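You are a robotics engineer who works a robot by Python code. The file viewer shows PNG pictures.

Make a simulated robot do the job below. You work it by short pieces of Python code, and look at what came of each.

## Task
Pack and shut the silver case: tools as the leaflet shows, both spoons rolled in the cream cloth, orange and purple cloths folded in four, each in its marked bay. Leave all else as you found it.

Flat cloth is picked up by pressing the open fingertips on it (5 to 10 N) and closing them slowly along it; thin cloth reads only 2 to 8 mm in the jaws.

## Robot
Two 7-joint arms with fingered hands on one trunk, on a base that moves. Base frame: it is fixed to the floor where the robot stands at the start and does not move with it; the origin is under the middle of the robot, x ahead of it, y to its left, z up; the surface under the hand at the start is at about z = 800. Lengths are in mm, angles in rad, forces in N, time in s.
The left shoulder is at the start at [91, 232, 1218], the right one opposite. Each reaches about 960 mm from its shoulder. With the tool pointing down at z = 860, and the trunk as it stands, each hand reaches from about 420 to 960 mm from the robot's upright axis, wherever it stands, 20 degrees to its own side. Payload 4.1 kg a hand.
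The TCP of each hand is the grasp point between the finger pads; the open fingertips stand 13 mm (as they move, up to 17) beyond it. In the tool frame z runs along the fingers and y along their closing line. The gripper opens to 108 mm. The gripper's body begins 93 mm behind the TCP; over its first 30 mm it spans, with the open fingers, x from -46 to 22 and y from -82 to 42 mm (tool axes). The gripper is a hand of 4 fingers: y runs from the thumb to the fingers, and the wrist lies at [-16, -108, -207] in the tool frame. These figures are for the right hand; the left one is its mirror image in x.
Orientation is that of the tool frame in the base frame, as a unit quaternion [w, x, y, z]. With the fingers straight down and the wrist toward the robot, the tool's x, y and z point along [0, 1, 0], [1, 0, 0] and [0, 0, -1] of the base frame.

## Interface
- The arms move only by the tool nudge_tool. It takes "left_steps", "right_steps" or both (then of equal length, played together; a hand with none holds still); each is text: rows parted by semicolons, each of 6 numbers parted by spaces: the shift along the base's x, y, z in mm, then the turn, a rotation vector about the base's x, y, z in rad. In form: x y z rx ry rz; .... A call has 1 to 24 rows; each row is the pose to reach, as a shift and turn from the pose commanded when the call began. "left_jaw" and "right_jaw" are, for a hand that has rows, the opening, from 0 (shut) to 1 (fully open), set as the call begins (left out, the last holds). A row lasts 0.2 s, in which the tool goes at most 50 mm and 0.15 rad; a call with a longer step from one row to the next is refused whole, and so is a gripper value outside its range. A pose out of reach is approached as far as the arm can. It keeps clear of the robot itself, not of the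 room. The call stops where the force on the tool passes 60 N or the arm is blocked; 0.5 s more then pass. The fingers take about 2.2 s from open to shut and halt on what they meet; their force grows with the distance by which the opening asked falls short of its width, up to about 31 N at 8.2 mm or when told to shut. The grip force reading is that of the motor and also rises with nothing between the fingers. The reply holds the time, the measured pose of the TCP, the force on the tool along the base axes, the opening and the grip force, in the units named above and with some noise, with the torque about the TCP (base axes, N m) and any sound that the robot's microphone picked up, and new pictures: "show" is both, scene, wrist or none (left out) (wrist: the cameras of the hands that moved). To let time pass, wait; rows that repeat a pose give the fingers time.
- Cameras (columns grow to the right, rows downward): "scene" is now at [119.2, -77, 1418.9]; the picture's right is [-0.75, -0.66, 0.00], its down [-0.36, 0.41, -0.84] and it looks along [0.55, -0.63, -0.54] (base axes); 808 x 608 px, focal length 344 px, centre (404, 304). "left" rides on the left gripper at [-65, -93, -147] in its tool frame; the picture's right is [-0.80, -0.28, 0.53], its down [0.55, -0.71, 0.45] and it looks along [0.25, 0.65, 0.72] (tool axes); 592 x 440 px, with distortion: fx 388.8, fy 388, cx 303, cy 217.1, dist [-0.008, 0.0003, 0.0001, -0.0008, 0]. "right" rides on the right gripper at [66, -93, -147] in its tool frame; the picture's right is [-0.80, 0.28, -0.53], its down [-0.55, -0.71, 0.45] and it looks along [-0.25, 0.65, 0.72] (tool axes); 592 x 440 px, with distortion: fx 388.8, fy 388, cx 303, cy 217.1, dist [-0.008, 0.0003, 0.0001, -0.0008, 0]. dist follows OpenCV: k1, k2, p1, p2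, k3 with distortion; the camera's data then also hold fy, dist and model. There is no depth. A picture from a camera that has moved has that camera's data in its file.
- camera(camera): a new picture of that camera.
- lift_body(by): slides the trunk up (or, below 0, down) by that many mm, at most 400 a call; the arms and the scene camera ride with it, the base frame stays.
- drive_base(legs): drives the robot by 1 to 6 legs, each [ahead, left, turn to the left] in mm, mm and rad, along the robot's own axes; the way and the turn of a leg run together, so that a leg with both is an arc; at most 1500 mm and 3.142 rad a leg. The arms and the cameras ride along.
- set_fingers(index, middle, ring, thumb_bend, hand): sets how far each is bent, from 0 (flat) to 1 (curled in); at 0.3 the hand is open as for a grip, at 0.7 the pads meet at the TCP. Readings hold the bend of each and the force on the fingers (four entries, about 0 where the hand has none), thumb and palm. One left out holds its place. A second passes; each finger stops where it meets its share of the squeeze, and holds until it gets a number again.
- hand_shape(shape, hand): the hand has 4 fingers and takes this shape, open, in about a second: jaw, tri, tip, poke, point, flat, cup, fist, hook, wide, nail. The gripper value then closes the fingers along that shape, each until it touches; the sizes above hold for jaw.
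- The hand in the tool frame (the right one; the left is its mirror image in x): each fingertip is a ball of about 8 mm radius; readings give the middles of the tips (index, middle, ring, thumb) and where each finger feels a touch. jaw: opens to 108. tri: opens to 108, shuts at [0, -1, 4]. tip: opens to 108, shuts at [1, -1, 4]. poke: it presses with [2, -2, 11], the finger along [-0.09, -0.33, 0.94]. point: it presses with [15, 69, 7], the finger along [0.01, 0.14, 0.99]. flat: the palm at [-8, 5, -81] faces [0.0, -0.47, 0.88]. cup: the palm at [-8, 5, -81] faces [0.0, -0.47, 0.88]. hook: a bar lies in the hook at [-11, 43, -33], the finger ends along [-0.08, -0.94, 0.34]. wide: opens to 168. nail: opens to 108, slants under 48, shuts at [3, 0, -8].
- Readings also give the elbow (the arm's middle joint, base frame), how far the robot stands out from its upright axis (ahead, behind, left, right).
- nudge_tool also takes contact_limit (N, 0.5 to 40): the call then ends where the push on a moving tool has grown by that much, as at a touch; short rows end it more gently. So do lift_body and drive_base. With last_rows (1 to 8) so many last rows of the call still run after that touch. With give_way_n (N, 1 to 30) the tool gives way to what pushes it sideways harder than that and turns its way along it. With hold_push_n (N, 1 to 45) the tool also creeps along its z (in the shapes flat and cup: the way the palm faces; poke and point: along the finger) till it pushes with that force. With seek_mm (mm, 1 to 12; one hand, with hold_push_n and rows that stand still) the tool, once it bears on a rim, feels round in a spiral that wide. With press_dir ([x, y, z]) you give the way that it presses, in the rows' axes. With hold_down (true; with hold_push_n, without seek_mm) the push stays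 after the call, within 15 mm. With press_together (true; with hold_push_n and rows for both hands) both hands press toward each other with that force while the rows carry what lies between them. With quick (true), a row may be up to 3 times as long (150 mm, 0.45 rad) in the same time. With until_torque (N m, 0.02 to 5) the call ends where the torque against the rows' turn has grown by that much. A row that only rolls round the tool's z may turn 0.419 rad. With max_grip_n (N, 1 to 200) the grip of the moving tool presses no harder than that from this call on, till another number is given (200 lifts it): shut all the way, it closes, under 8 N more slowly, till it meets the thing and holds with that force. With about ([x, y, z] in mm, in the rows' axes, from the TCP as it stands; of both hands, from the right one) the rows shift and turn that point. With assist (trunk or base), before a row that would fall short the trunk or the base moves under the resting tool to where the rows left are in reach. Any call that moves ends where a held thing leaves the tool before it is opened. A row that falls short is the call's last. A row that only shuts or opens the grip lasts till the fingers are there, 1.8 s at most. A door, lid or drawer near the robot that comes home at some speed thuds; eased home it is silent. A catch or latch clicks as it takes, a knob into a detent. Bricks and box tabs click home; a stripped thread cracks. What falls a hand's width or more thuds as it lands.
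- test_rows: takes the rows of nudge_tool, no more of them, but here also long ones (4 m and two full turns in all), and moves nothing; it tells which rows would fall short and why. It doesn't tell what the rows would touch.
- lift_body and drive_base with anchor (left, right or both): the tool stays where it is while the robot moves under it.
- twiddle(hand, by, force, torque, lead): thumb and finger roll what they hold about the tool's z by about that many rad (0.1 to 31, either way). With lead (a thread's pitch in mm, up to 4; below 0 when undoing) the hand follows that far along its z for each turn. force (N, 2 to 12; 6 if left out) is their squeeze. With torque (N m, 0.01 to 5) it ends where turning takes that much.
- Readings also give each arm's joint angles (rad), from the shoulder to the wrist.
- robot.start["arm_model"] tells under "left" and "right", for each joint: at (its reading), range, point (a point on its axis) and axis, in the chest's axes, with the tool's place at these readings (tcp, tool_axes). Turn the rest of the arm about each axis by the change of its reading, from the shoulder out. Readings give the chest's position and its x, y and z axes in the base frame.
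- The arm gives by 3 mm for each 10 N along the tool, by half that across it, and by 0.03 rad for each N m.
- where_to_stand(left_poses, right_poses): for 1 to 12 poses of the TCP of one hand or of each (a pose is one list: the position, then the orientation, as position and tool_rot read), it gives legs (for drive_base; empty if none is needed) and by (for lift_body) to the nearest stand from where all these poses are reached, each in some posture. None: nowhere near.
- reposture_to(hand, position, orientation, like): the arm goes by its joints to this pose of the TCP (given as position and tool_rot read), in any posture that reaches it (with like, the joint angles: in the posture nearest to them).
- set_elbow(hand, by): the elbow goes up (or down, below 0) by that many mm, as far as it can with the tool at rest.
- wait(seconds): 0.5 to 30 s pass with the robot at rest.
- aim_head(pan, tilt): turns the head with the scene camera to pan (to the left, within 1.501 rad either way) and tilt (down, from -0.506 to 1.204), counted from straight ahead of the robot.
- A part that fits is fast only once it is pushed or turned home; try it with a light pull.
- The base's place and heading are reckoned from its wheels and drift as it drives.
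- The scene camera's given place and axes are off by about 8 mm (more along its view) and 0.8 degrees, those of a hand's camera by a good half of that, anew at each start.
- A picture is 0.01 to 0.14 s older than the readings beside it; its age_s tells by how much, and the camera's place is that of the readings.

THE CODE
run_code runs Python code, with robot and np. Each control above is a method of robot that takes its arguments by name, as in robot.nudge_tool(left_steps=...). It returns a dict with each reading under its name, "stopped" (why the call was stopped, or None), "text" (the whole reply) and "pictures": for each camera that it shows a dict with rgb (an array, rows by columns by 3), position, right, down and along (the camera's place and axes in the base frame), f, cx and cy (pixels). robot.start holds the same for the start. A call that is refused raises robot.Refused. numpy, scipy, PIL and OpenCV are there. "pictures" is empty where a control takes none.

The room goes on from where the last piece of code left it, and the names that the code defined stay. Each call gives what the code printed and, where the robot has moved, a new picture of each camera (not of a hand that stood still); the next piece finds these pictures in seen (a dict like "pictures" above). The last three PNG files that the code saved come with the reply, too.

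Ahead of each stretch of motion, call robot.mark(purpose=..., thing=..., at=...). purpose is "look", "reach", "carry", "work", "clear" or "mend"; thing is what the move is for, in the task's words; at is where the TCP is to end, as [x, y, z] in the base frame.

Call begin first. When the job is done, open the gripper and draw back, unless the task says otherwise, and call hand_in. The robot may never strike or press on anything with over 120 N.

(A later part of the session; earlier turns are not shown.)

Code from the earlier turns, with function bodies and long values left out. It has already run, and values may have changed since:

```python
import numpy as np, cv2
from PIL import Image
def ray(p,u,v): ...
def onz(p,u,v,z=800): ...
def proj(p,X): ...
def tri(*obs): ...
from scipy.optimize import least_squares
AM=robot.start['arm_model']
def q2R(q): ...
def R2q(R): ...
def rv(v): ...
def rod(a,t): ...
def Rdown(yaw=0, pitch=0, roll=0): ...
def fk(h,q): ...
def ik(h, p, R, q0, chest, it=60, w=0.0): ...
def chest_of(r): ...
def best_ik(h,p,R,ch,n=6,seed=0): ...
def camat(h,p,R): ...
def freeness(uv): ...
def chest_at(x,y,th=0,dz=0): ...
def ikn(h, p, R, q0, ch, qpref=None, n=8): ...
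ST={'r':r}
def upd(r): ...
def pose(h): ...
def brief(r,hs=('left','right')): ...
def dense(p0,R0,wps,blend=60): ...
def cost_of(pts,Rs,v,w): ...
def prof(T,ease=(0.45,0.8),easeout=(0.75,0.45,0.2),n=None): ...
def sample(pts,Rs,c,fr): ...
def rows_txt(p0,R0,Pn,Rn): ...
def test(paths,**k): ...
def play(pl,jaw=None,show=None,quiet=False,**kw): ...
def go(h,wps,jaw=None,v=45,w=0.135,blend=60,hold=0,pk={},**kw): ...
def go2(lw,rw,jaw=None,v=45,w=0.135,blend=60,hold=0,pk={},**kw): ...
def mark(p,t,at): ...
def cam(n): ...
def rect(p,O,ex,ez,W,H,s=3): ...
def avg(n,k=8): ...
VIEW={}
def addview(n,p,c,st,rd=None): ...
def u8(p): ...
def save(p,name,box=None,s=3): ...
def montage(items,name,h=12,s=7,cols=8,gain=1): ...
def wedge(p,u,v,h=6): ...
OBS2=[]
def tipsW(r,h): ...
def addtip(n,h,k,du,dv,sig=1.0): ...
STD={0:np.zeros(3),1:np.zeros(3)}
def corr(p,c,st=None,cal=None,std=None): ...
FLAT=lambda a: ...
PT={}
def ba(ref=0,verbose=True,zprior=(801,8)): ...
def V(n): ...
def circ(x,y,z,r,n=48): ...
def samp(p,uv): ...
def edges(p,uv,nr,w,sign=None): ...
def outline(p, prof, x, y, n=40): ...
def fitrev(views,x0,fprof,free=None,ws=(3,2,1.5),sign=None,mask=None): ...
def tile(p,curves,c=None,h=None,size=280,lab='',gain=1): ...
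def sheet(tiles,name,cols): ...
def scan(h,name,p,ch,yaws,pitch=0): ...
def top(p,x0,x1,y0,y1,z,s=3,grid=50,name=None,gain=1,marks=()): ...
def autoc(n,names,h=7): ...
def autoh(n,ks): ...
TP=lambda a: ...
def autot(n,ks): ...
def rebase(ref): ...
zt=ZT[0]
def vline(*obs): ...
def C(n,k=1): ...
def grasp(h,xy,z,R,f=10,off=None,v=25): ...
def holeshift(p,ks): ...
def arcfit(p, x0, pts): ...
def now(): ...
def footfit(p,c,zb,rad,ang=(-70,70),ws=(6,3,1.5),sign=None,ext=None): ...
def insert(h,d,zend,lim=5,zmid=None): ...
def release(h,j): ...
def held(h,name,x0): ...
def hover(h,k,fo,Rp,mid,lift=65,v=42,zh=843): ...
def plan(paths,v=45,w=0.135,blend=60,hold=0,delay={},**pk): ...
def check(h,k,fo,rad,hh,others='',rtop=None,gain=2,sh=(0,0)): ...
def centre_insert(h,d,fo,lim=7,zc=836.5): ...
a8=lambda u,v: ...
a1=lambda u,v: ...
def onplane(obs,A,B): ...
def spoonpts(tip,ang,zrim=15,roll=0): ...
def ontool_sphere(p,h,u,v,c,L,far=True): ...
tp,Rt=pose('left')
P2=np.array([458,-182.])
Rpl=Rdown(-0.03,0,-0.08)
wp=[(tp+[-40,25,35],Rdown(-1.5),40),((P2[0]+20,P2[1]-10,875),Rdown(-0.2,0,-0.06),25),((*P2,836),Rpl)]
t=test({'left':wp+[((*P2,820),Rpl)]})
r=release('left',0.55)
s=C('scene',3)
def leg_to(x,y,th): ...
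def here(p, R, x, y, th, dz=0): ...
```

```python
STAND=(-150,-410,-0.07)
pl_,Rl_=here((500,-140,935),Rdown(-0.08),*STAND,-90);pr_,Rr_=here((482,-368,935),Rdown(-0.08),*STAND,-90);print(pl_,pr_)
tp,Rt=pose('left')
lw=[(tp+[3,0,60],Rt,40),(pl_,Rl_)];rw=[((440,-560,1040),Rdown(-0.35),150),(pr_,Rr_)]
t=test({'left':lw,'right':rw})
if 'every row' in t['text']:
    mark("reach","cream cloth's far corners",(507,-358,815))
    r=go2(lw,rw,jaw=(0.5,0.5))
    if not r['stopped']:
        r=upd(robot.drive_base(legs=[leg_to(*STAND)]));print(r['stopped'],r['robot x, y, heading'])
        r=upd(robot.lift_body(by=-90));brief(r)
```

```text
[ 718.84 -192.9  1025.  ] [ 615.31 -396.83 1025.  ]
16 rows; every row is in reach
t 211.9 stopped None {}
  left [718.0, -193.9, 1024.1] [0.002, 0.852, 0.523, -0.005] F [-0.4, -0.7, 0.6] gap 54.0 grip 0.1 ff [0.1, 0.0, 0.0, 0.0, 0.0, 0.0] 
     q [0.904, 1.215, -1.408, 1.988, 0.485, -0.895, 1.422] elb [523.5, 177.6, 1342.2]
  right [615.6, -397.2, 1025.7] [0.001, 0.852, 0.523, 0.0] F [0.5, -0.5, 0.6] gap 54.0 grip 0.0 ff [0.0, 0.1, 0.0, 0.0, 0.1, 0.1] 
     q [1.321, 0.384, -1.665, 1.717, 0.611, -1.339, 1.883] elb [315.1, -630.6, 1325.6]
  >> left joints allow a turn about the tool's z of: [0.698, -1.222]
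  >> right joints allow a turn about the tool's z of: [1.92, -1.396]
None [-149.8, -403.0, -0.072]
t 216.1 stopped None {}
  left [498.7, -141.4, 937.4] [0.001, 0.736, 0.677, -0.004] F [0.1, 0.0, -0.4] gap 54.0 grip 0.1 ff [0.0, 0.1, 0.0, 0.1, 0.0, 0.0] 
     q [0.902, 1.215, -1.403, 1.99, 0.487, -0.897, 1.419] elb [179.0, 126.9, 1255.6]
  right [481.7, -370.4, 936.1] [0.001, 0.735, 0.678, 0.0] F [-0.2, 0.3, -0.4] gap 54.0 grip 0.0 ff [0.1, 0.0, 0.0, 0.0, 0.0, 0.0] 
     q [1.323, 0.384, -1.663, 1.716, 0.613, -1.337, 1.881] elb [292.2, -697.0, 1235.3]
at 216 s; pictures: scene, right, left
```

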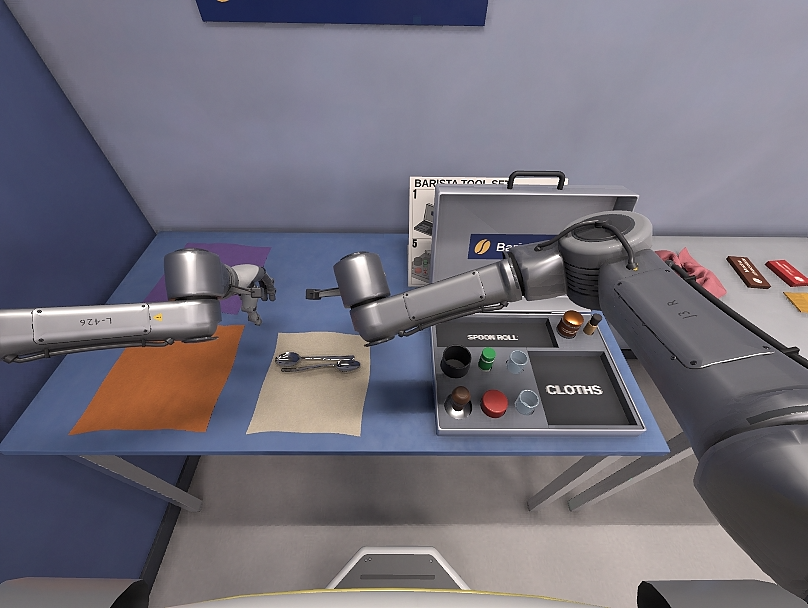

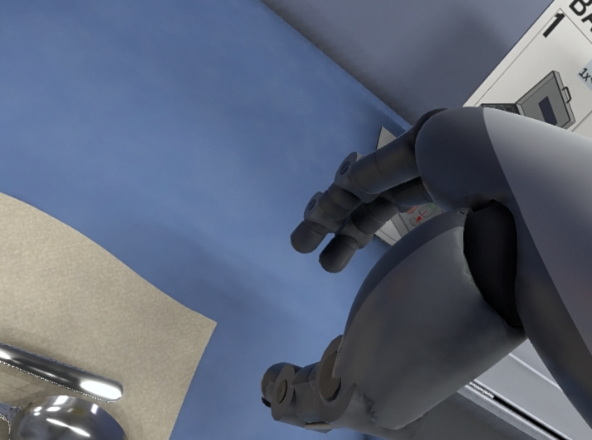

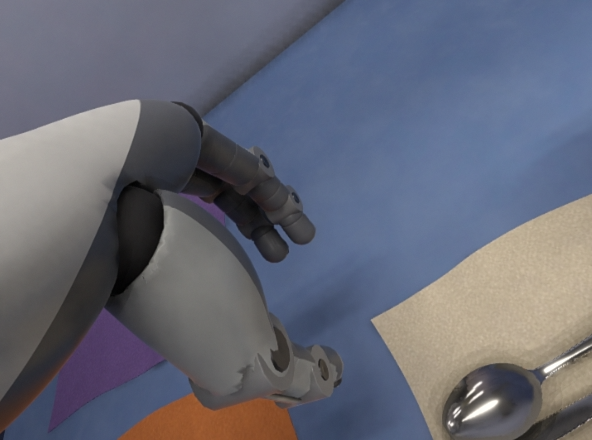

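```python
def register(n,names,st):
    it=autoc(n,names);montage(it,'c.png',h=12,s=6,cols=10)
    ob=[(a,u,v) for a,b,u,v in OBS2 if b==n]
    def res(d):
        p=corr(VIEW[n]['p'],VIEW[n]['c'],st,None,{st:d});return np.concatenate([proj(p,PT[a])-[u,v] for a,u,v in ob])
    s=least_squares(res,STD[st],loss='soft_l1',f_scale=0.5);STD[st]=s.x;print('stand',s.x,[(a[0],e.round(1)) for a,e in zip(ob,s.fun.reshape(-1,2))])
PT['oFL']=onz(V('S1'),*[o[2:] for o in OBS2 if o[:2]==('oFL','S1')][0],zt)
STD[3]=np.zeros(3);addview('S7',avg('scene',4),'scene',3,ST['r'])
register('S7',['cBL','cFL','cFR','oFR','oFL','oBR','pBR','leafTL','labTL','labBL'],3)
f=rebase(3);CUR=3
BAY=dict(spoon=np.array([f(np.array(q)+[-3,-6])[:2] for q in[(540,-535),(450,-530),(432,-826),(523,-832)]]),cloth=np.array([f(np.array(q)+[-3,-6])[:2] for q in[(426,-746),(245,-735),(234,-922),(415,-932)]]))
print(BAY,{k:PT[k] for k in('cBL','cBR','cFL','cFR')})
a=top(C('left',2),380,580,-260,-80,zt+1.5,3.5,grid=20);b=top(C('right',2),380,580,-420,-240,zt+1.5,3.5,grid=20);Image.fromarray(np.hstack([a,b])).save('a.png')
top(V('S7'),200,580,-980,-80,831.3,1.7,grid=50,name='b.png',marks=[q for k in BAY for q in BAY[k]])
```

```text
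stand [ 1.32 -1.31  1.77] [('cBL', array([ 0.4, -0.1])), ('cFL', array([ 0. , -0.1])), ('cFR', array([0. , 0.1])), ('oFR', array([-0.1, -0. ])), ('oFL', array([-0.1,  0.2])), ('oBR', array([ 0. , -0.3])), ('pBR', array([0.2, 0.1])), ('leafTL', array([-0., -0.])), ('labTL', array([-0.1, -0. ])), ('labBL', array([-0.2,  0.1]))]
{'spoon': array([[ 534.72, -540.64],
       [ 444.73, -535.48],
       [ 426.21, -831.44],
       [ 517.2 , -837.6 ]]), 'cloth': array([[ 420.35, -751.43],
       [ 239.37, -740.11],
       [ 228.04, -927.09],
       [ 409.02, -937.41]])} {'cBL': array([ 532.44, -134.09,  801.34]), 'cBR': array([ 511.44, -373.05,  801.33]), 'cFL': array([ 270.21, -110.41,  801.28]), 'cFR': array([ 250.63, -349.69,  801.23])}
at 216 s; pictures: c.png, a.png, b.png
```

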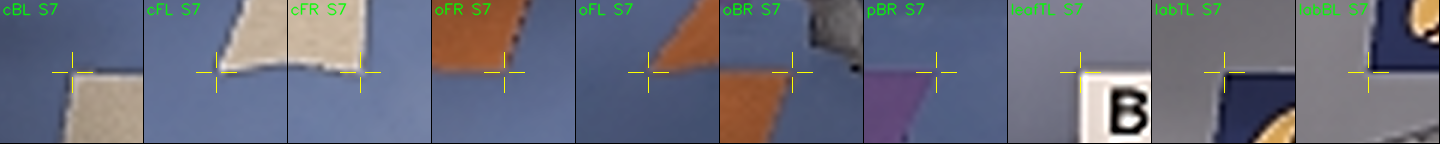

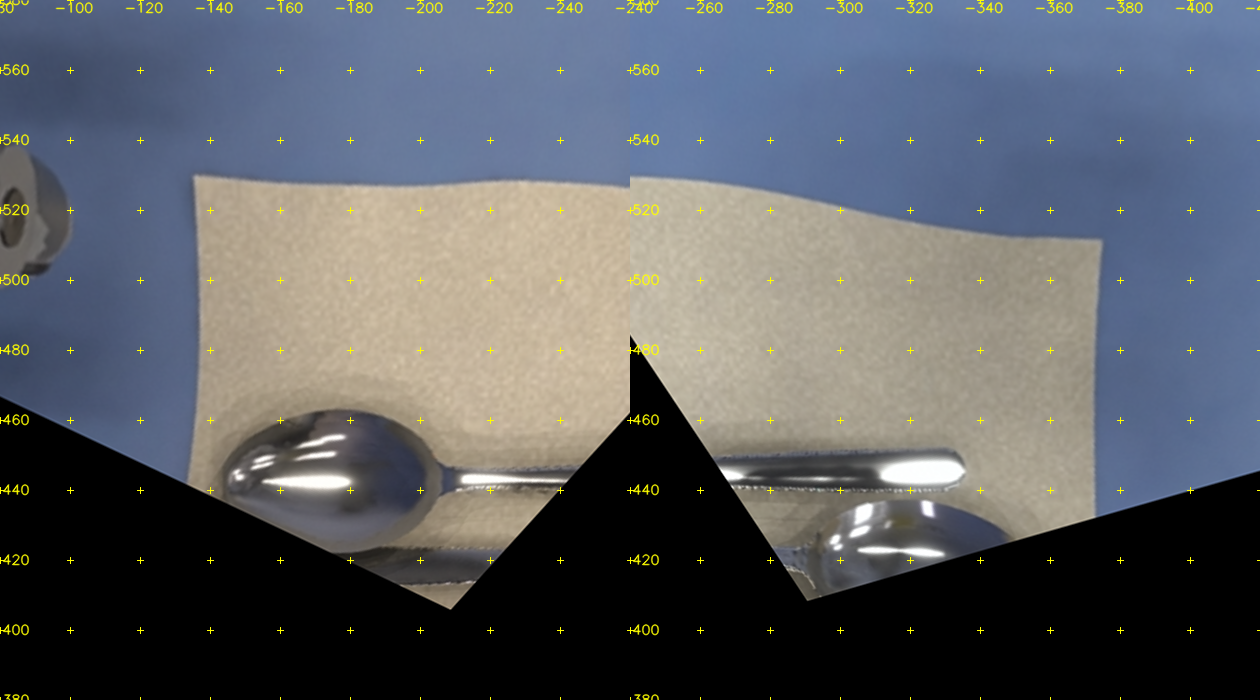

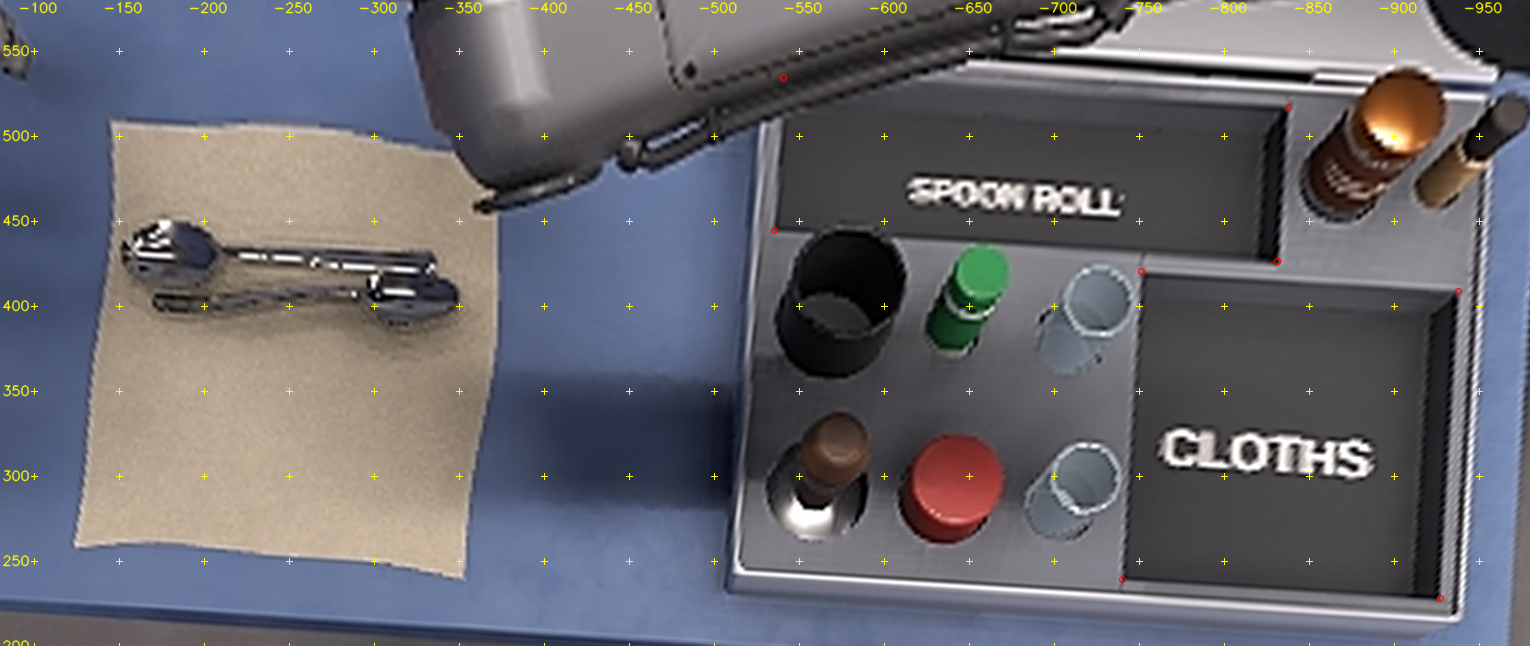

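```python
Rc=Rdown(-0.06,0.035)
aL=np.array([510.5,-155,820]);aR=np.array([494,-354,820])
lw=[(aL+[0,0,35],Rc,20),(aL,Rc)];rw=[(aR+[0,0,35],Rc,20),(aR,Rc)]
t=test({'left':lw+[((470,-155,880),Rc),((400,-150,835),Rc)],'right':rw+[((455,-354,880),Rc),((385,-349,835),Rc)]})
Z='0 0 0 0 0 0'
def still(hs,n=1,jaw=None,quiet=False,**kw):
    a={h+'_steps':'; '.join([Z]*n) for h in hs}
    if jaw is not None: a.update({h+'_jaw':float(jaw) for h in hs})
    r=upd(robot.nudge_tool(**a,**kw))
    if not quiet:
        brief(r,hs)
        for h in hs: print('   tips',r[h+'_fingertips'])
    return r
BOTH=('left','right')
if 'every row' in t['text']:
    mark("reach","cream cloth's far corners",(494,-354,814))
    r=go2(lw,rw,jaw=(0.27,0.27),v=35,quiet=True,max_grip_n=200)
    if not r['stopped']: r=still(BOTH,3,hold_push_n=7)
```

```text
8 rows; every row is in reach
t 218.8 stopped None {}
  left [512.6, -154.9, 814.0] [0.015, 0.728, 0.686, 0.011] F [-1.2, 0.3, 7.4] gap 29.7 grip 0.1 ff [0.1, 0.0, 0.0, 0.0, 7.6, 0.0] 
     q [0.731, 0.988, -1.403, 1.682, 0.22, -0.789, 1.518] elb [180.8, 90.3, 1161.0]
  right [492.4, -354.5, 814.9] [0.012, 0.73, 0.683, 0.011] F [-0.4, -0.8, 3.7] gap 29.3 grip 0.1 ff [0.1, 0.0, 0.0, 0.1, 0.4, 0.0] 
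     q [1.157, 0.218, -1.772, 1.37, 0.44, -1.143, 1.897] elb [268.0, -657.2, 1153.2]
  >> left joints allow a turn about the tool's z of: [2.443, -0.698]
  >> right joints allow a turn about the tool's z of: [0.873, -1.92]
   tips [[-9.1, 21.7, 4.0], [9.8, 22.0, 4.3], [26.8, -7.8, -59.5], [0.0, -22.3, 2.8]]
   tips [[9.2, 21.0, 3.9], [-10.0, 23.4, 4.7], [-26.2, -6.4, -58.4], [-1.1, -23.3, 2.9]]
at 219 s; pictures: scene, right, left
```

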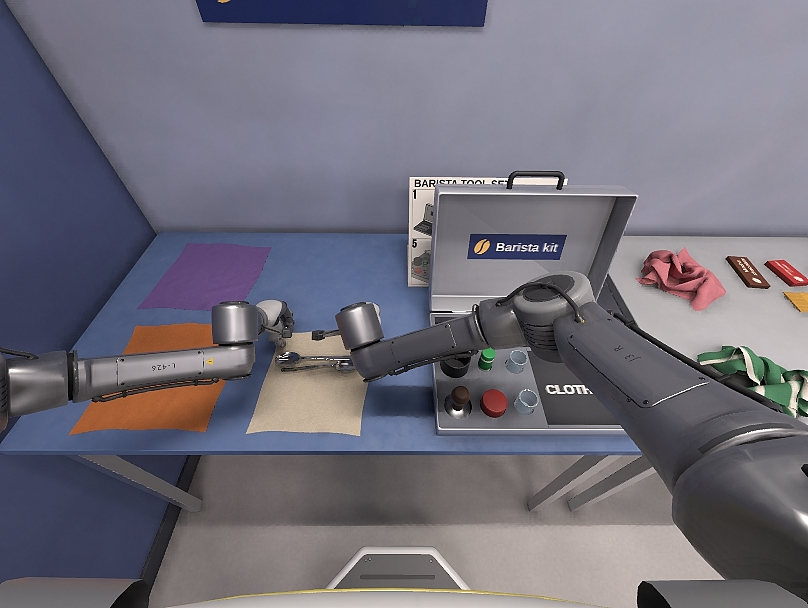

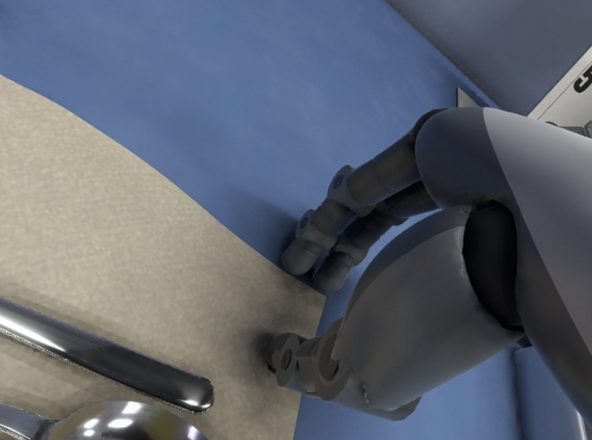

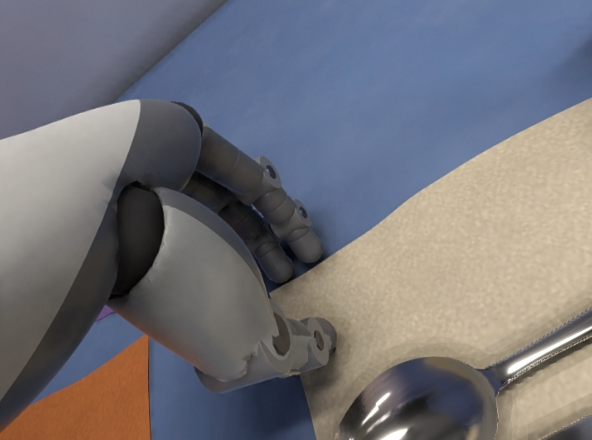

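```python
rot=rv([0,0,-0.06])@np.array([0,0.04,0])
row='0 0 0 %.4f %.4f %.4f'%tuple(rot)
r=upd(robot.nudge_tool(left_steps='; '.join([row]*2),right_steps='; '.join([row]*2),hold_push_n=7));brief(r)
mark("work","cream cloth's far corners",(494,-354,814))
r=still(BOTH,1,jaw=0,hold_push_n=7)
def both(name='a.png',box=(170,170,430,440),s=2.9):
    a=cam('left')['rgb'];b=cam('right')['rgb'];x0,y0,x1,y1=box
    save(np.hstack([a[y0:y1,x0:x1],b[y0:y1,606-x1:606-x0]]),name,None,s)
both()
```

```text
t 219.7 stopped None {}
  left [512.3, -155.4, 813.8] [-0.001, 0.728, 0.686, -0.001] F [1.2, -0.6, 3.7] gap 29.7 grip 0.0 ff [0.1, 1.6, 0.0, 0.0, 1.5, 0.0] 
     q [0.761, 0.988, -1.422, 1.684, 0.293, -0.798, 1.485] elb [190.5, 87.3, 1165.7]
  right [494.2, -354.4, 812.4] [-0.002, 0.731, 0.683, -0.003] F [0.3, -0.5, 4.1] gap 30.7 grip 0.0 ff [2.7, 0.0, 0.1, 0.1, 0.0, 0.0] 
     q [1.164, 0.218, -1.758, 1.361, 0.49, -1.129, 1.862] elb [268.7, -653.1, 1157.1]
  >> left joints allow a turn about the tool's z of: [2.269, -0.698]
  >> right joints allow a turn about the tool's z of: [0.873, -1.92]
t 220.8 stopped None {}
  left [511.7, -155.9, 813.9] [-0.002, 0.728, 0.685, -0.003] F [-3.4, 1.3, 10.4] gap 10.9 grip 0.0 ff [0.0, 0.0, 0.1, 0.1, 8.5, 0.0] 
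     q [0.764, 0.988, -1.424, 1.681, 0.304, -0.796, 1.478] elb [188.6, 86.6, 1170.2]
  right [494.9, -354.5, 813.7] [0.0, 0.73, 0.683, -0.001] F [2.0, -1.0, 7.0] gap 9.6 grip 0.0 ff [6.8, 0.1, 0.0, 0.0, 0.0, 0.1] 
     q [1.162, 0.218, -1.759, 1.358, 0.485, -1.127, 1.866] elb [268.7, -653.1, 1157.1]
  >> left joints allow a turn about the tool's z of: [2.269, -0.698]
  >> right joints allow a turn about the tool's z of: [0.873, -1.92]
   tips [[-9.5, 12.8, 3.8], [8.9, 8.7, 3.6], [26.8, -7.8, -59.5], [0.2, -20.0, 4.4]]
   tips [[10.3, 12.6, 5.5], [-9.6, 9.9, 4.2], [-26.2, -6.4, -58.4], [0.0, -14.9, 2.9]]
at 221 s; pictures: scene, right, left, a.png
```

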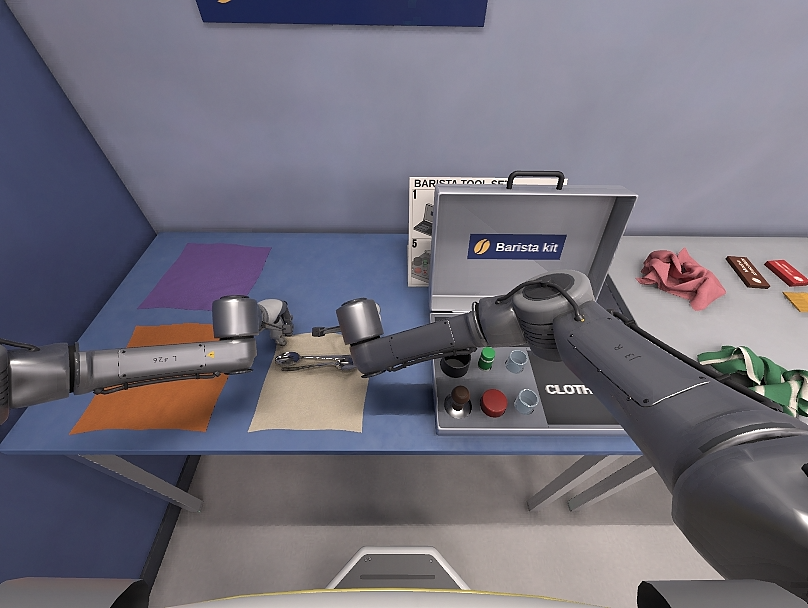

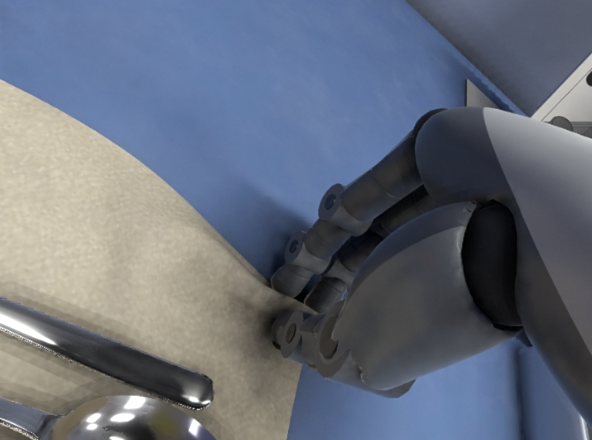

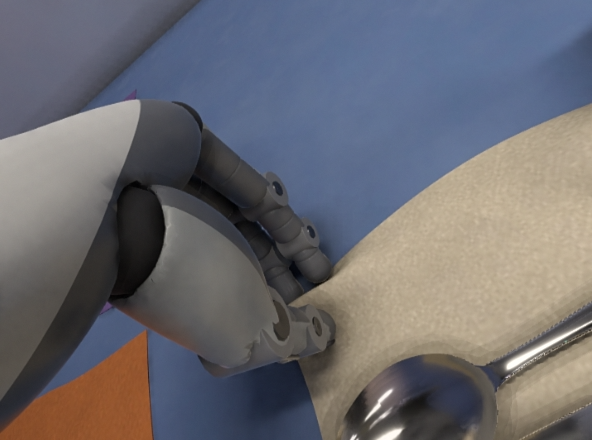

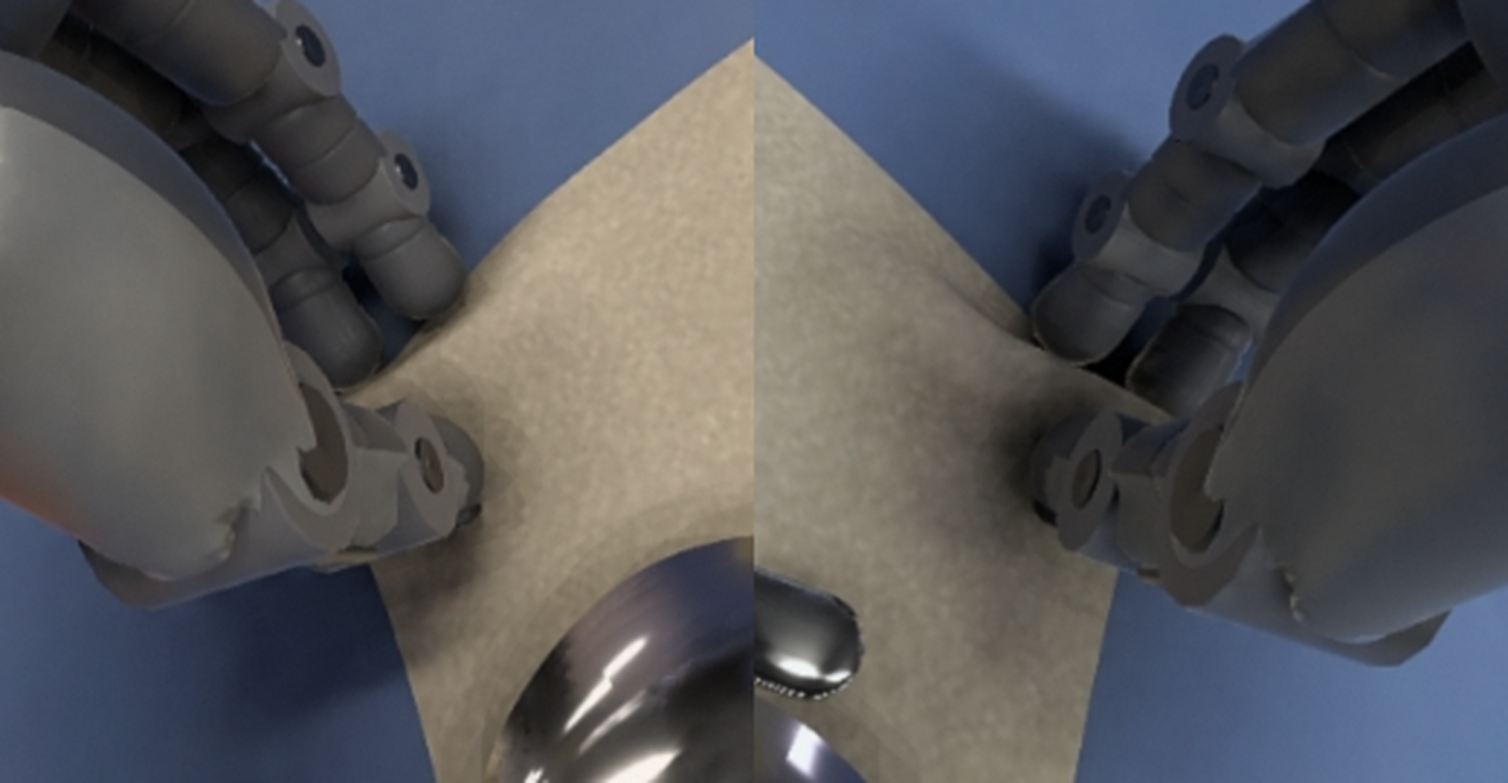

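```python
r=still(BOTH,4,hold_push_n=3);both()
```

```text
t 224.7 stopped None {}
  left [512.0, -156.0, 813.9] [0.0, 0.727, 0.687, -0.002] F [-1.1, -0.8, 2.9] gap 0.1 grip 30.7 ff [0.0, 0.0, 0.0, 0.1, 0.0, 0.0] 
     q [0.761, 0.99, -1.421, 1.686, 0.295, -0.799, 1.484] elb [189.9, 87.3, 1169.5]
  right [493.0, -353.7, 812.3] [-0.002, 0.731, 0.683, -0.003] F [0.8, 1.4, 1.9] gap 0.0 grip 31.0 ff [0.0, 0.0, 0.1, 0.1, 0.0, 0.0] 
     q [1.164, 0.216, -1.758, 1.361, 0.49, -1.131, 1.861] elb [268.7, -653.1, 1157.1]
  >> left joints allow a turn about the tool's z of: [2.269, -0.698]
  >> right joints allow a turn about the tool's z of: [0.873, -1.92]
   tips [[-10.2, 2.0, 3.6], [10.4, 0.7, 5.1], [26.7, -4.3, -71.4], [-1.2, -8.2, 4.2]]
   tips [[9.4, 2.1, 3.7], [-9.7, -0.3, 4.4], [-26.9, -5.1, -71.1], [1.2, -6.3, 2.7]]
at 225 s; pictures: scene, right, left, a.png
```

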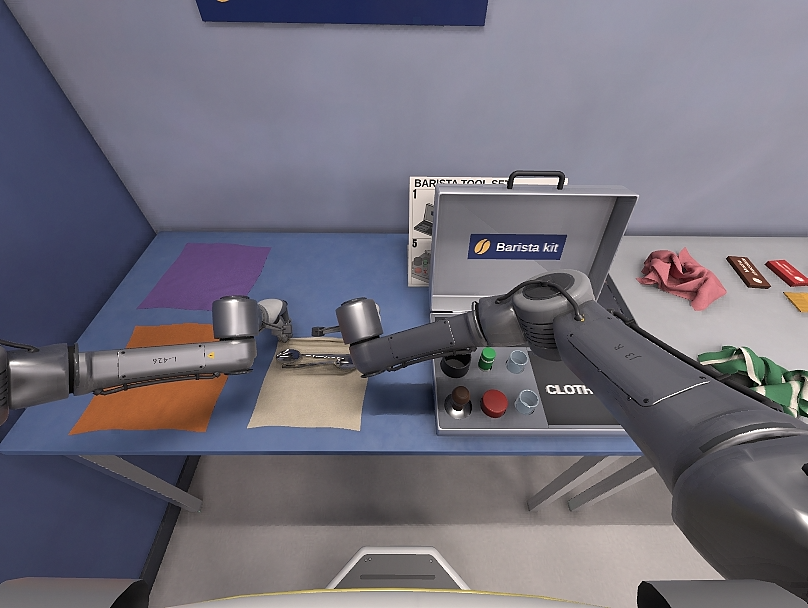

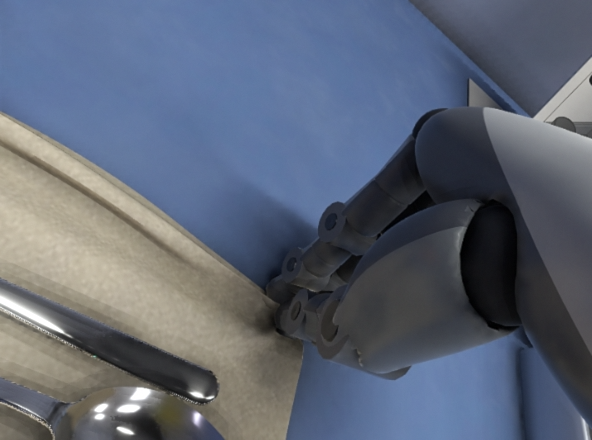

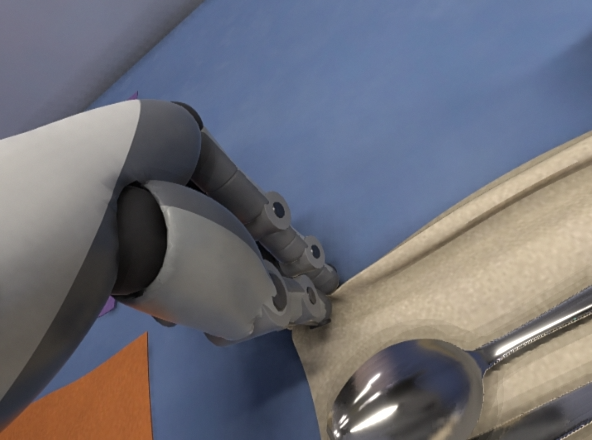

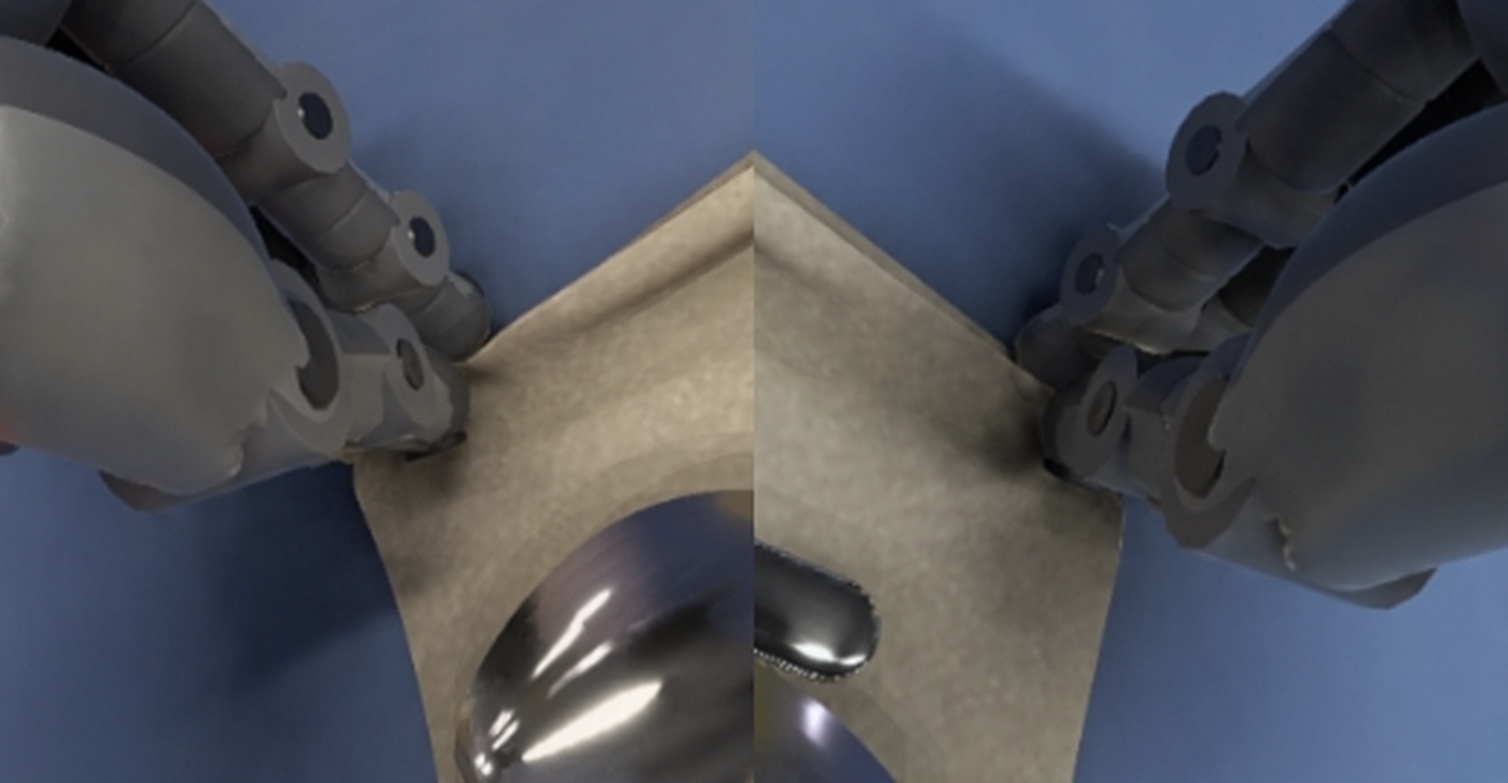

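```python
tl,Rl_=pose('left');tr,Rr_=pose('right');nn=np.array([0.998,-0.06,0])
mark("work","cream cloth",(430,-350,840))
r=go2([(tl-8*nn+[0,-1,20],Rl_,10),(tl-30*nn+[0,-2,36],Rl_)],[(tr-8*nn+[0,1,20],Rr_,10),(tr-28*nn+[0,2,36],Rr_)],v=14)
s=C('scene',2);save(s,'a.png',(220,280,420,450),6)
```

```text
t 226.7 stopped None {}
  left [484.1, -155.7, 848.2] [-0.001, 0.728, 0.686, -0.001] F [-0.7, -0.8, 0.6] gap 0.1 grip 31.2 ff [0.1, 0.0, 0.0, 0.0, 0.1, 0.0] 
     q [0.75, 1.077, -1.401, 1.862, 0.288, -0.89, 1.503] elb [173.5, 112.3, 1189.2]
  right [466.2, -351.0, 847.3] [-0.002, 0.731, 0.683, -0.002] F [-0.4, -0.2, 1.3] gap 0.0 grip 31.0 ff [0.0, 0.0, 0.0, 0.0, 0.0, 0.0] 
     q [1.185, 0.269, -1.721, 1.541, 0.487, -1.258, 1.89] elb [270.8, -670.6, 1173.2]
  >> left joints allow a turn about the tool's z of: [6.283, -0.698]
  >> right joints allow a turn about the tool's z of: [0.873, -2.269]
at 227 s; pictures: scene, right, left, a.png
```

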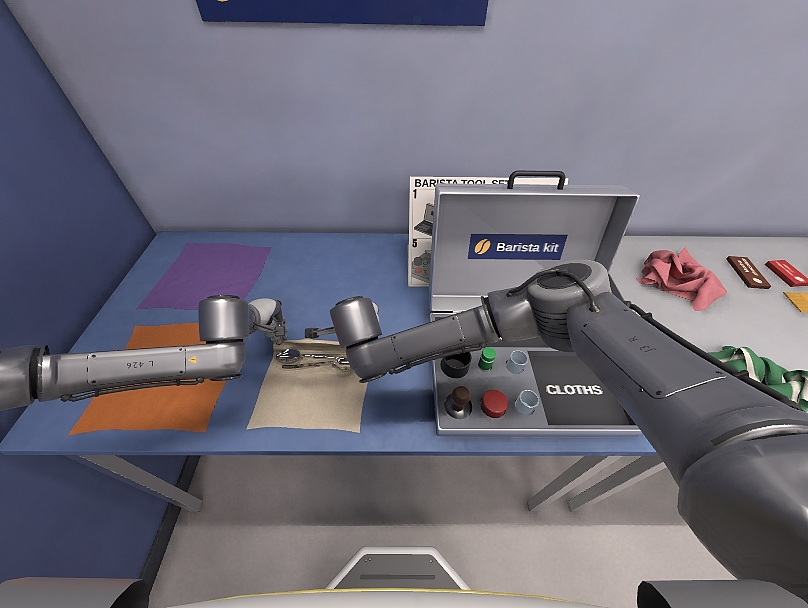

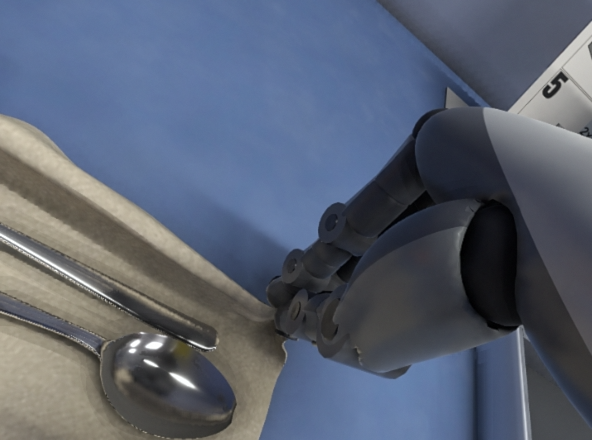

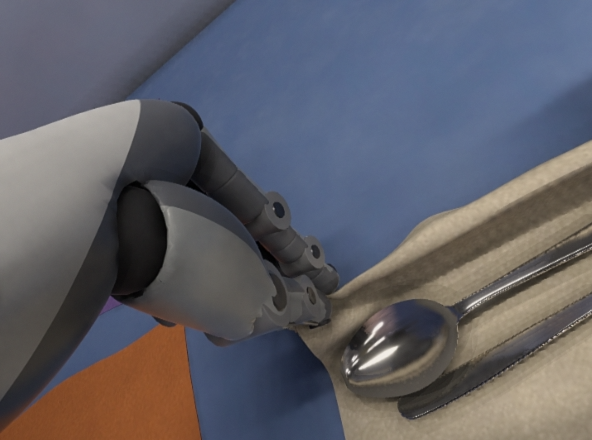

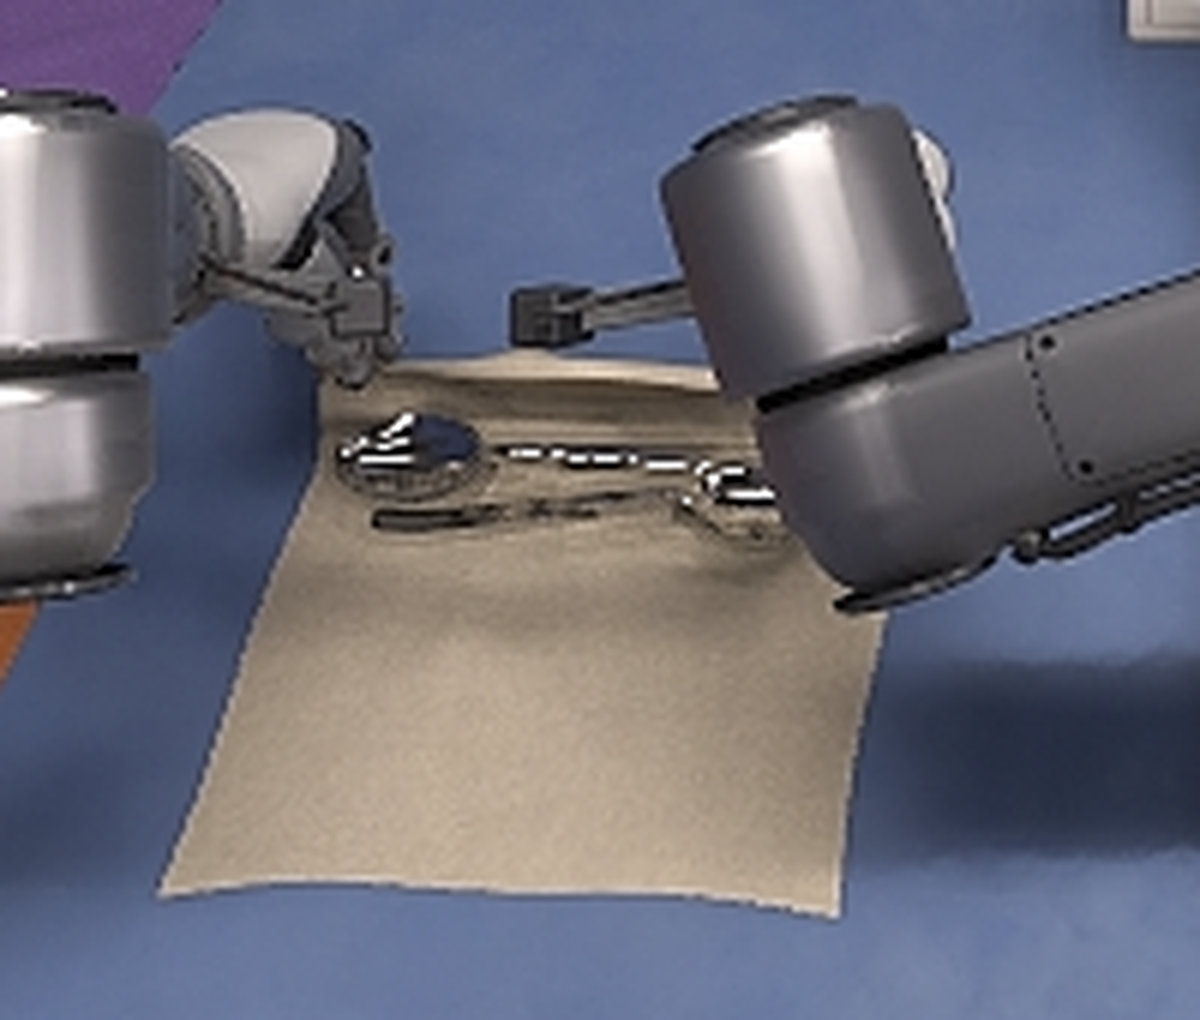

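```python
r=go2([((452,-154.5,851),Rl_,15),((412,-152,838),Rl_)],[((436,-350,850),Rr_,15),((397,-348,838),Rr_)],v=14)
s=C('scene',2);save(s,'a.png',(220,280,420,450),6)
```

```text
t 231.4 stopped None {}
  left [410.0, -151.1, 839.1] [0.0, 0.728, 0.686, -0.001] F [0.3, -0.5, -0.8] gap 0.1 grip 30.8 ff [0.0, 0.1, 0.1, 0.1, 0.0, 0.1] 
     q [0.628, 1.143, -1.41, 2.026, 0.126, -0.96, 1.606] elb [137.6, 132.5, 1183.1]
  right [396.2, -348.0, 838.0] [-0.002, 0.731, 0.683, -0.002] F [0.1, 0.7, 0.1] gap 0.0 grip 31.2 ff [0.0, 0.0, 0.0, 0.1, 0.0, 0.1] 
     q [1.134, 0.278, -1.766, 1.716, 0.407, -1.398, 2.005] elb [263.7, -680.2, 1157.0]
  >> left joints allow a turn about the tool's z of: [6.109, -0.873]
  >> right joints allow a turn about the tool's z of: [0.873, -3.142]
at 232 s; pictures: scene, right, left, a.png
```

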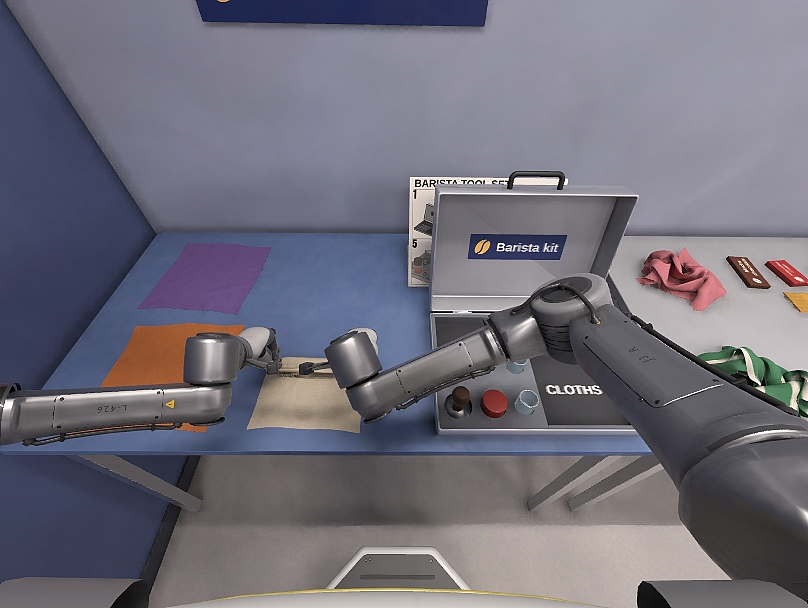

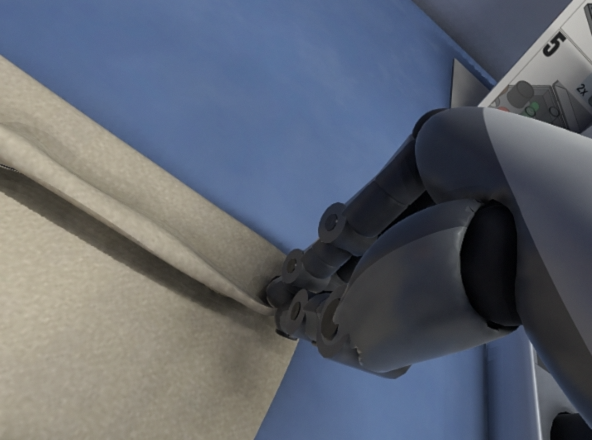

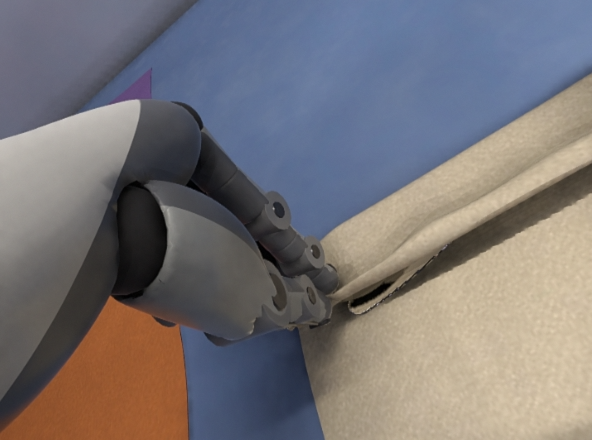

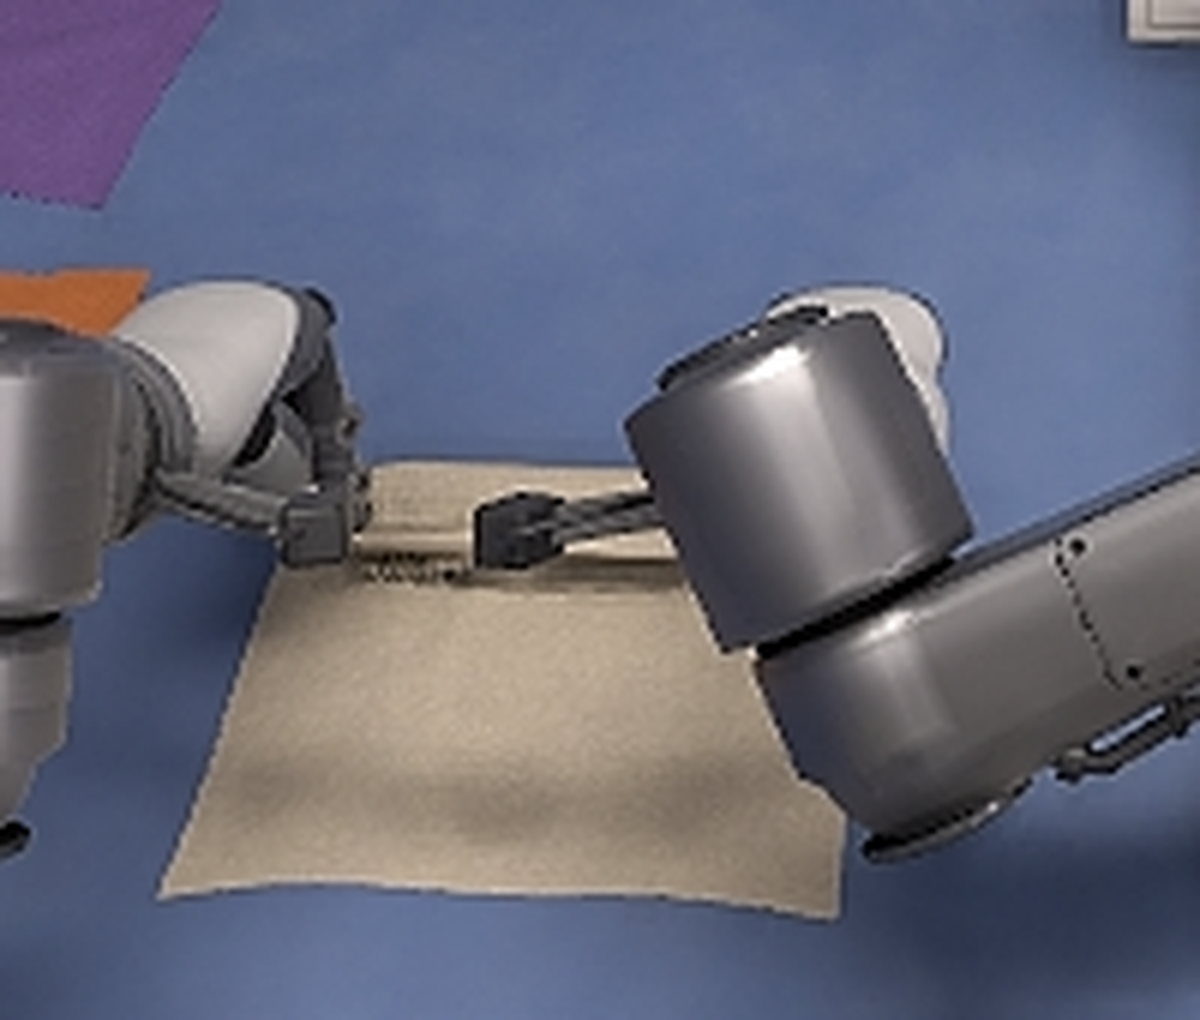

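```python
def tops(x0,x1,z,name='a.png',yl=(-280,-100),yr=(-400,-220),s=3.5,gain=1.1):
    a=top(C('left',2),x0,x1,*yl,z,s,grid=20,gain=gain);b=top(C('right',2),x0,x1,*yr,z,s,grid=20,gain=gain);Image.fromarray(np.hstack([a,b])).save(name)
tops(340,500,zt+4,'a.png',s=4.2);tops(340,500,zt+25,'b.png',s=4.2)
```

```text
at 235 s; pictures: a.png, b.png
```

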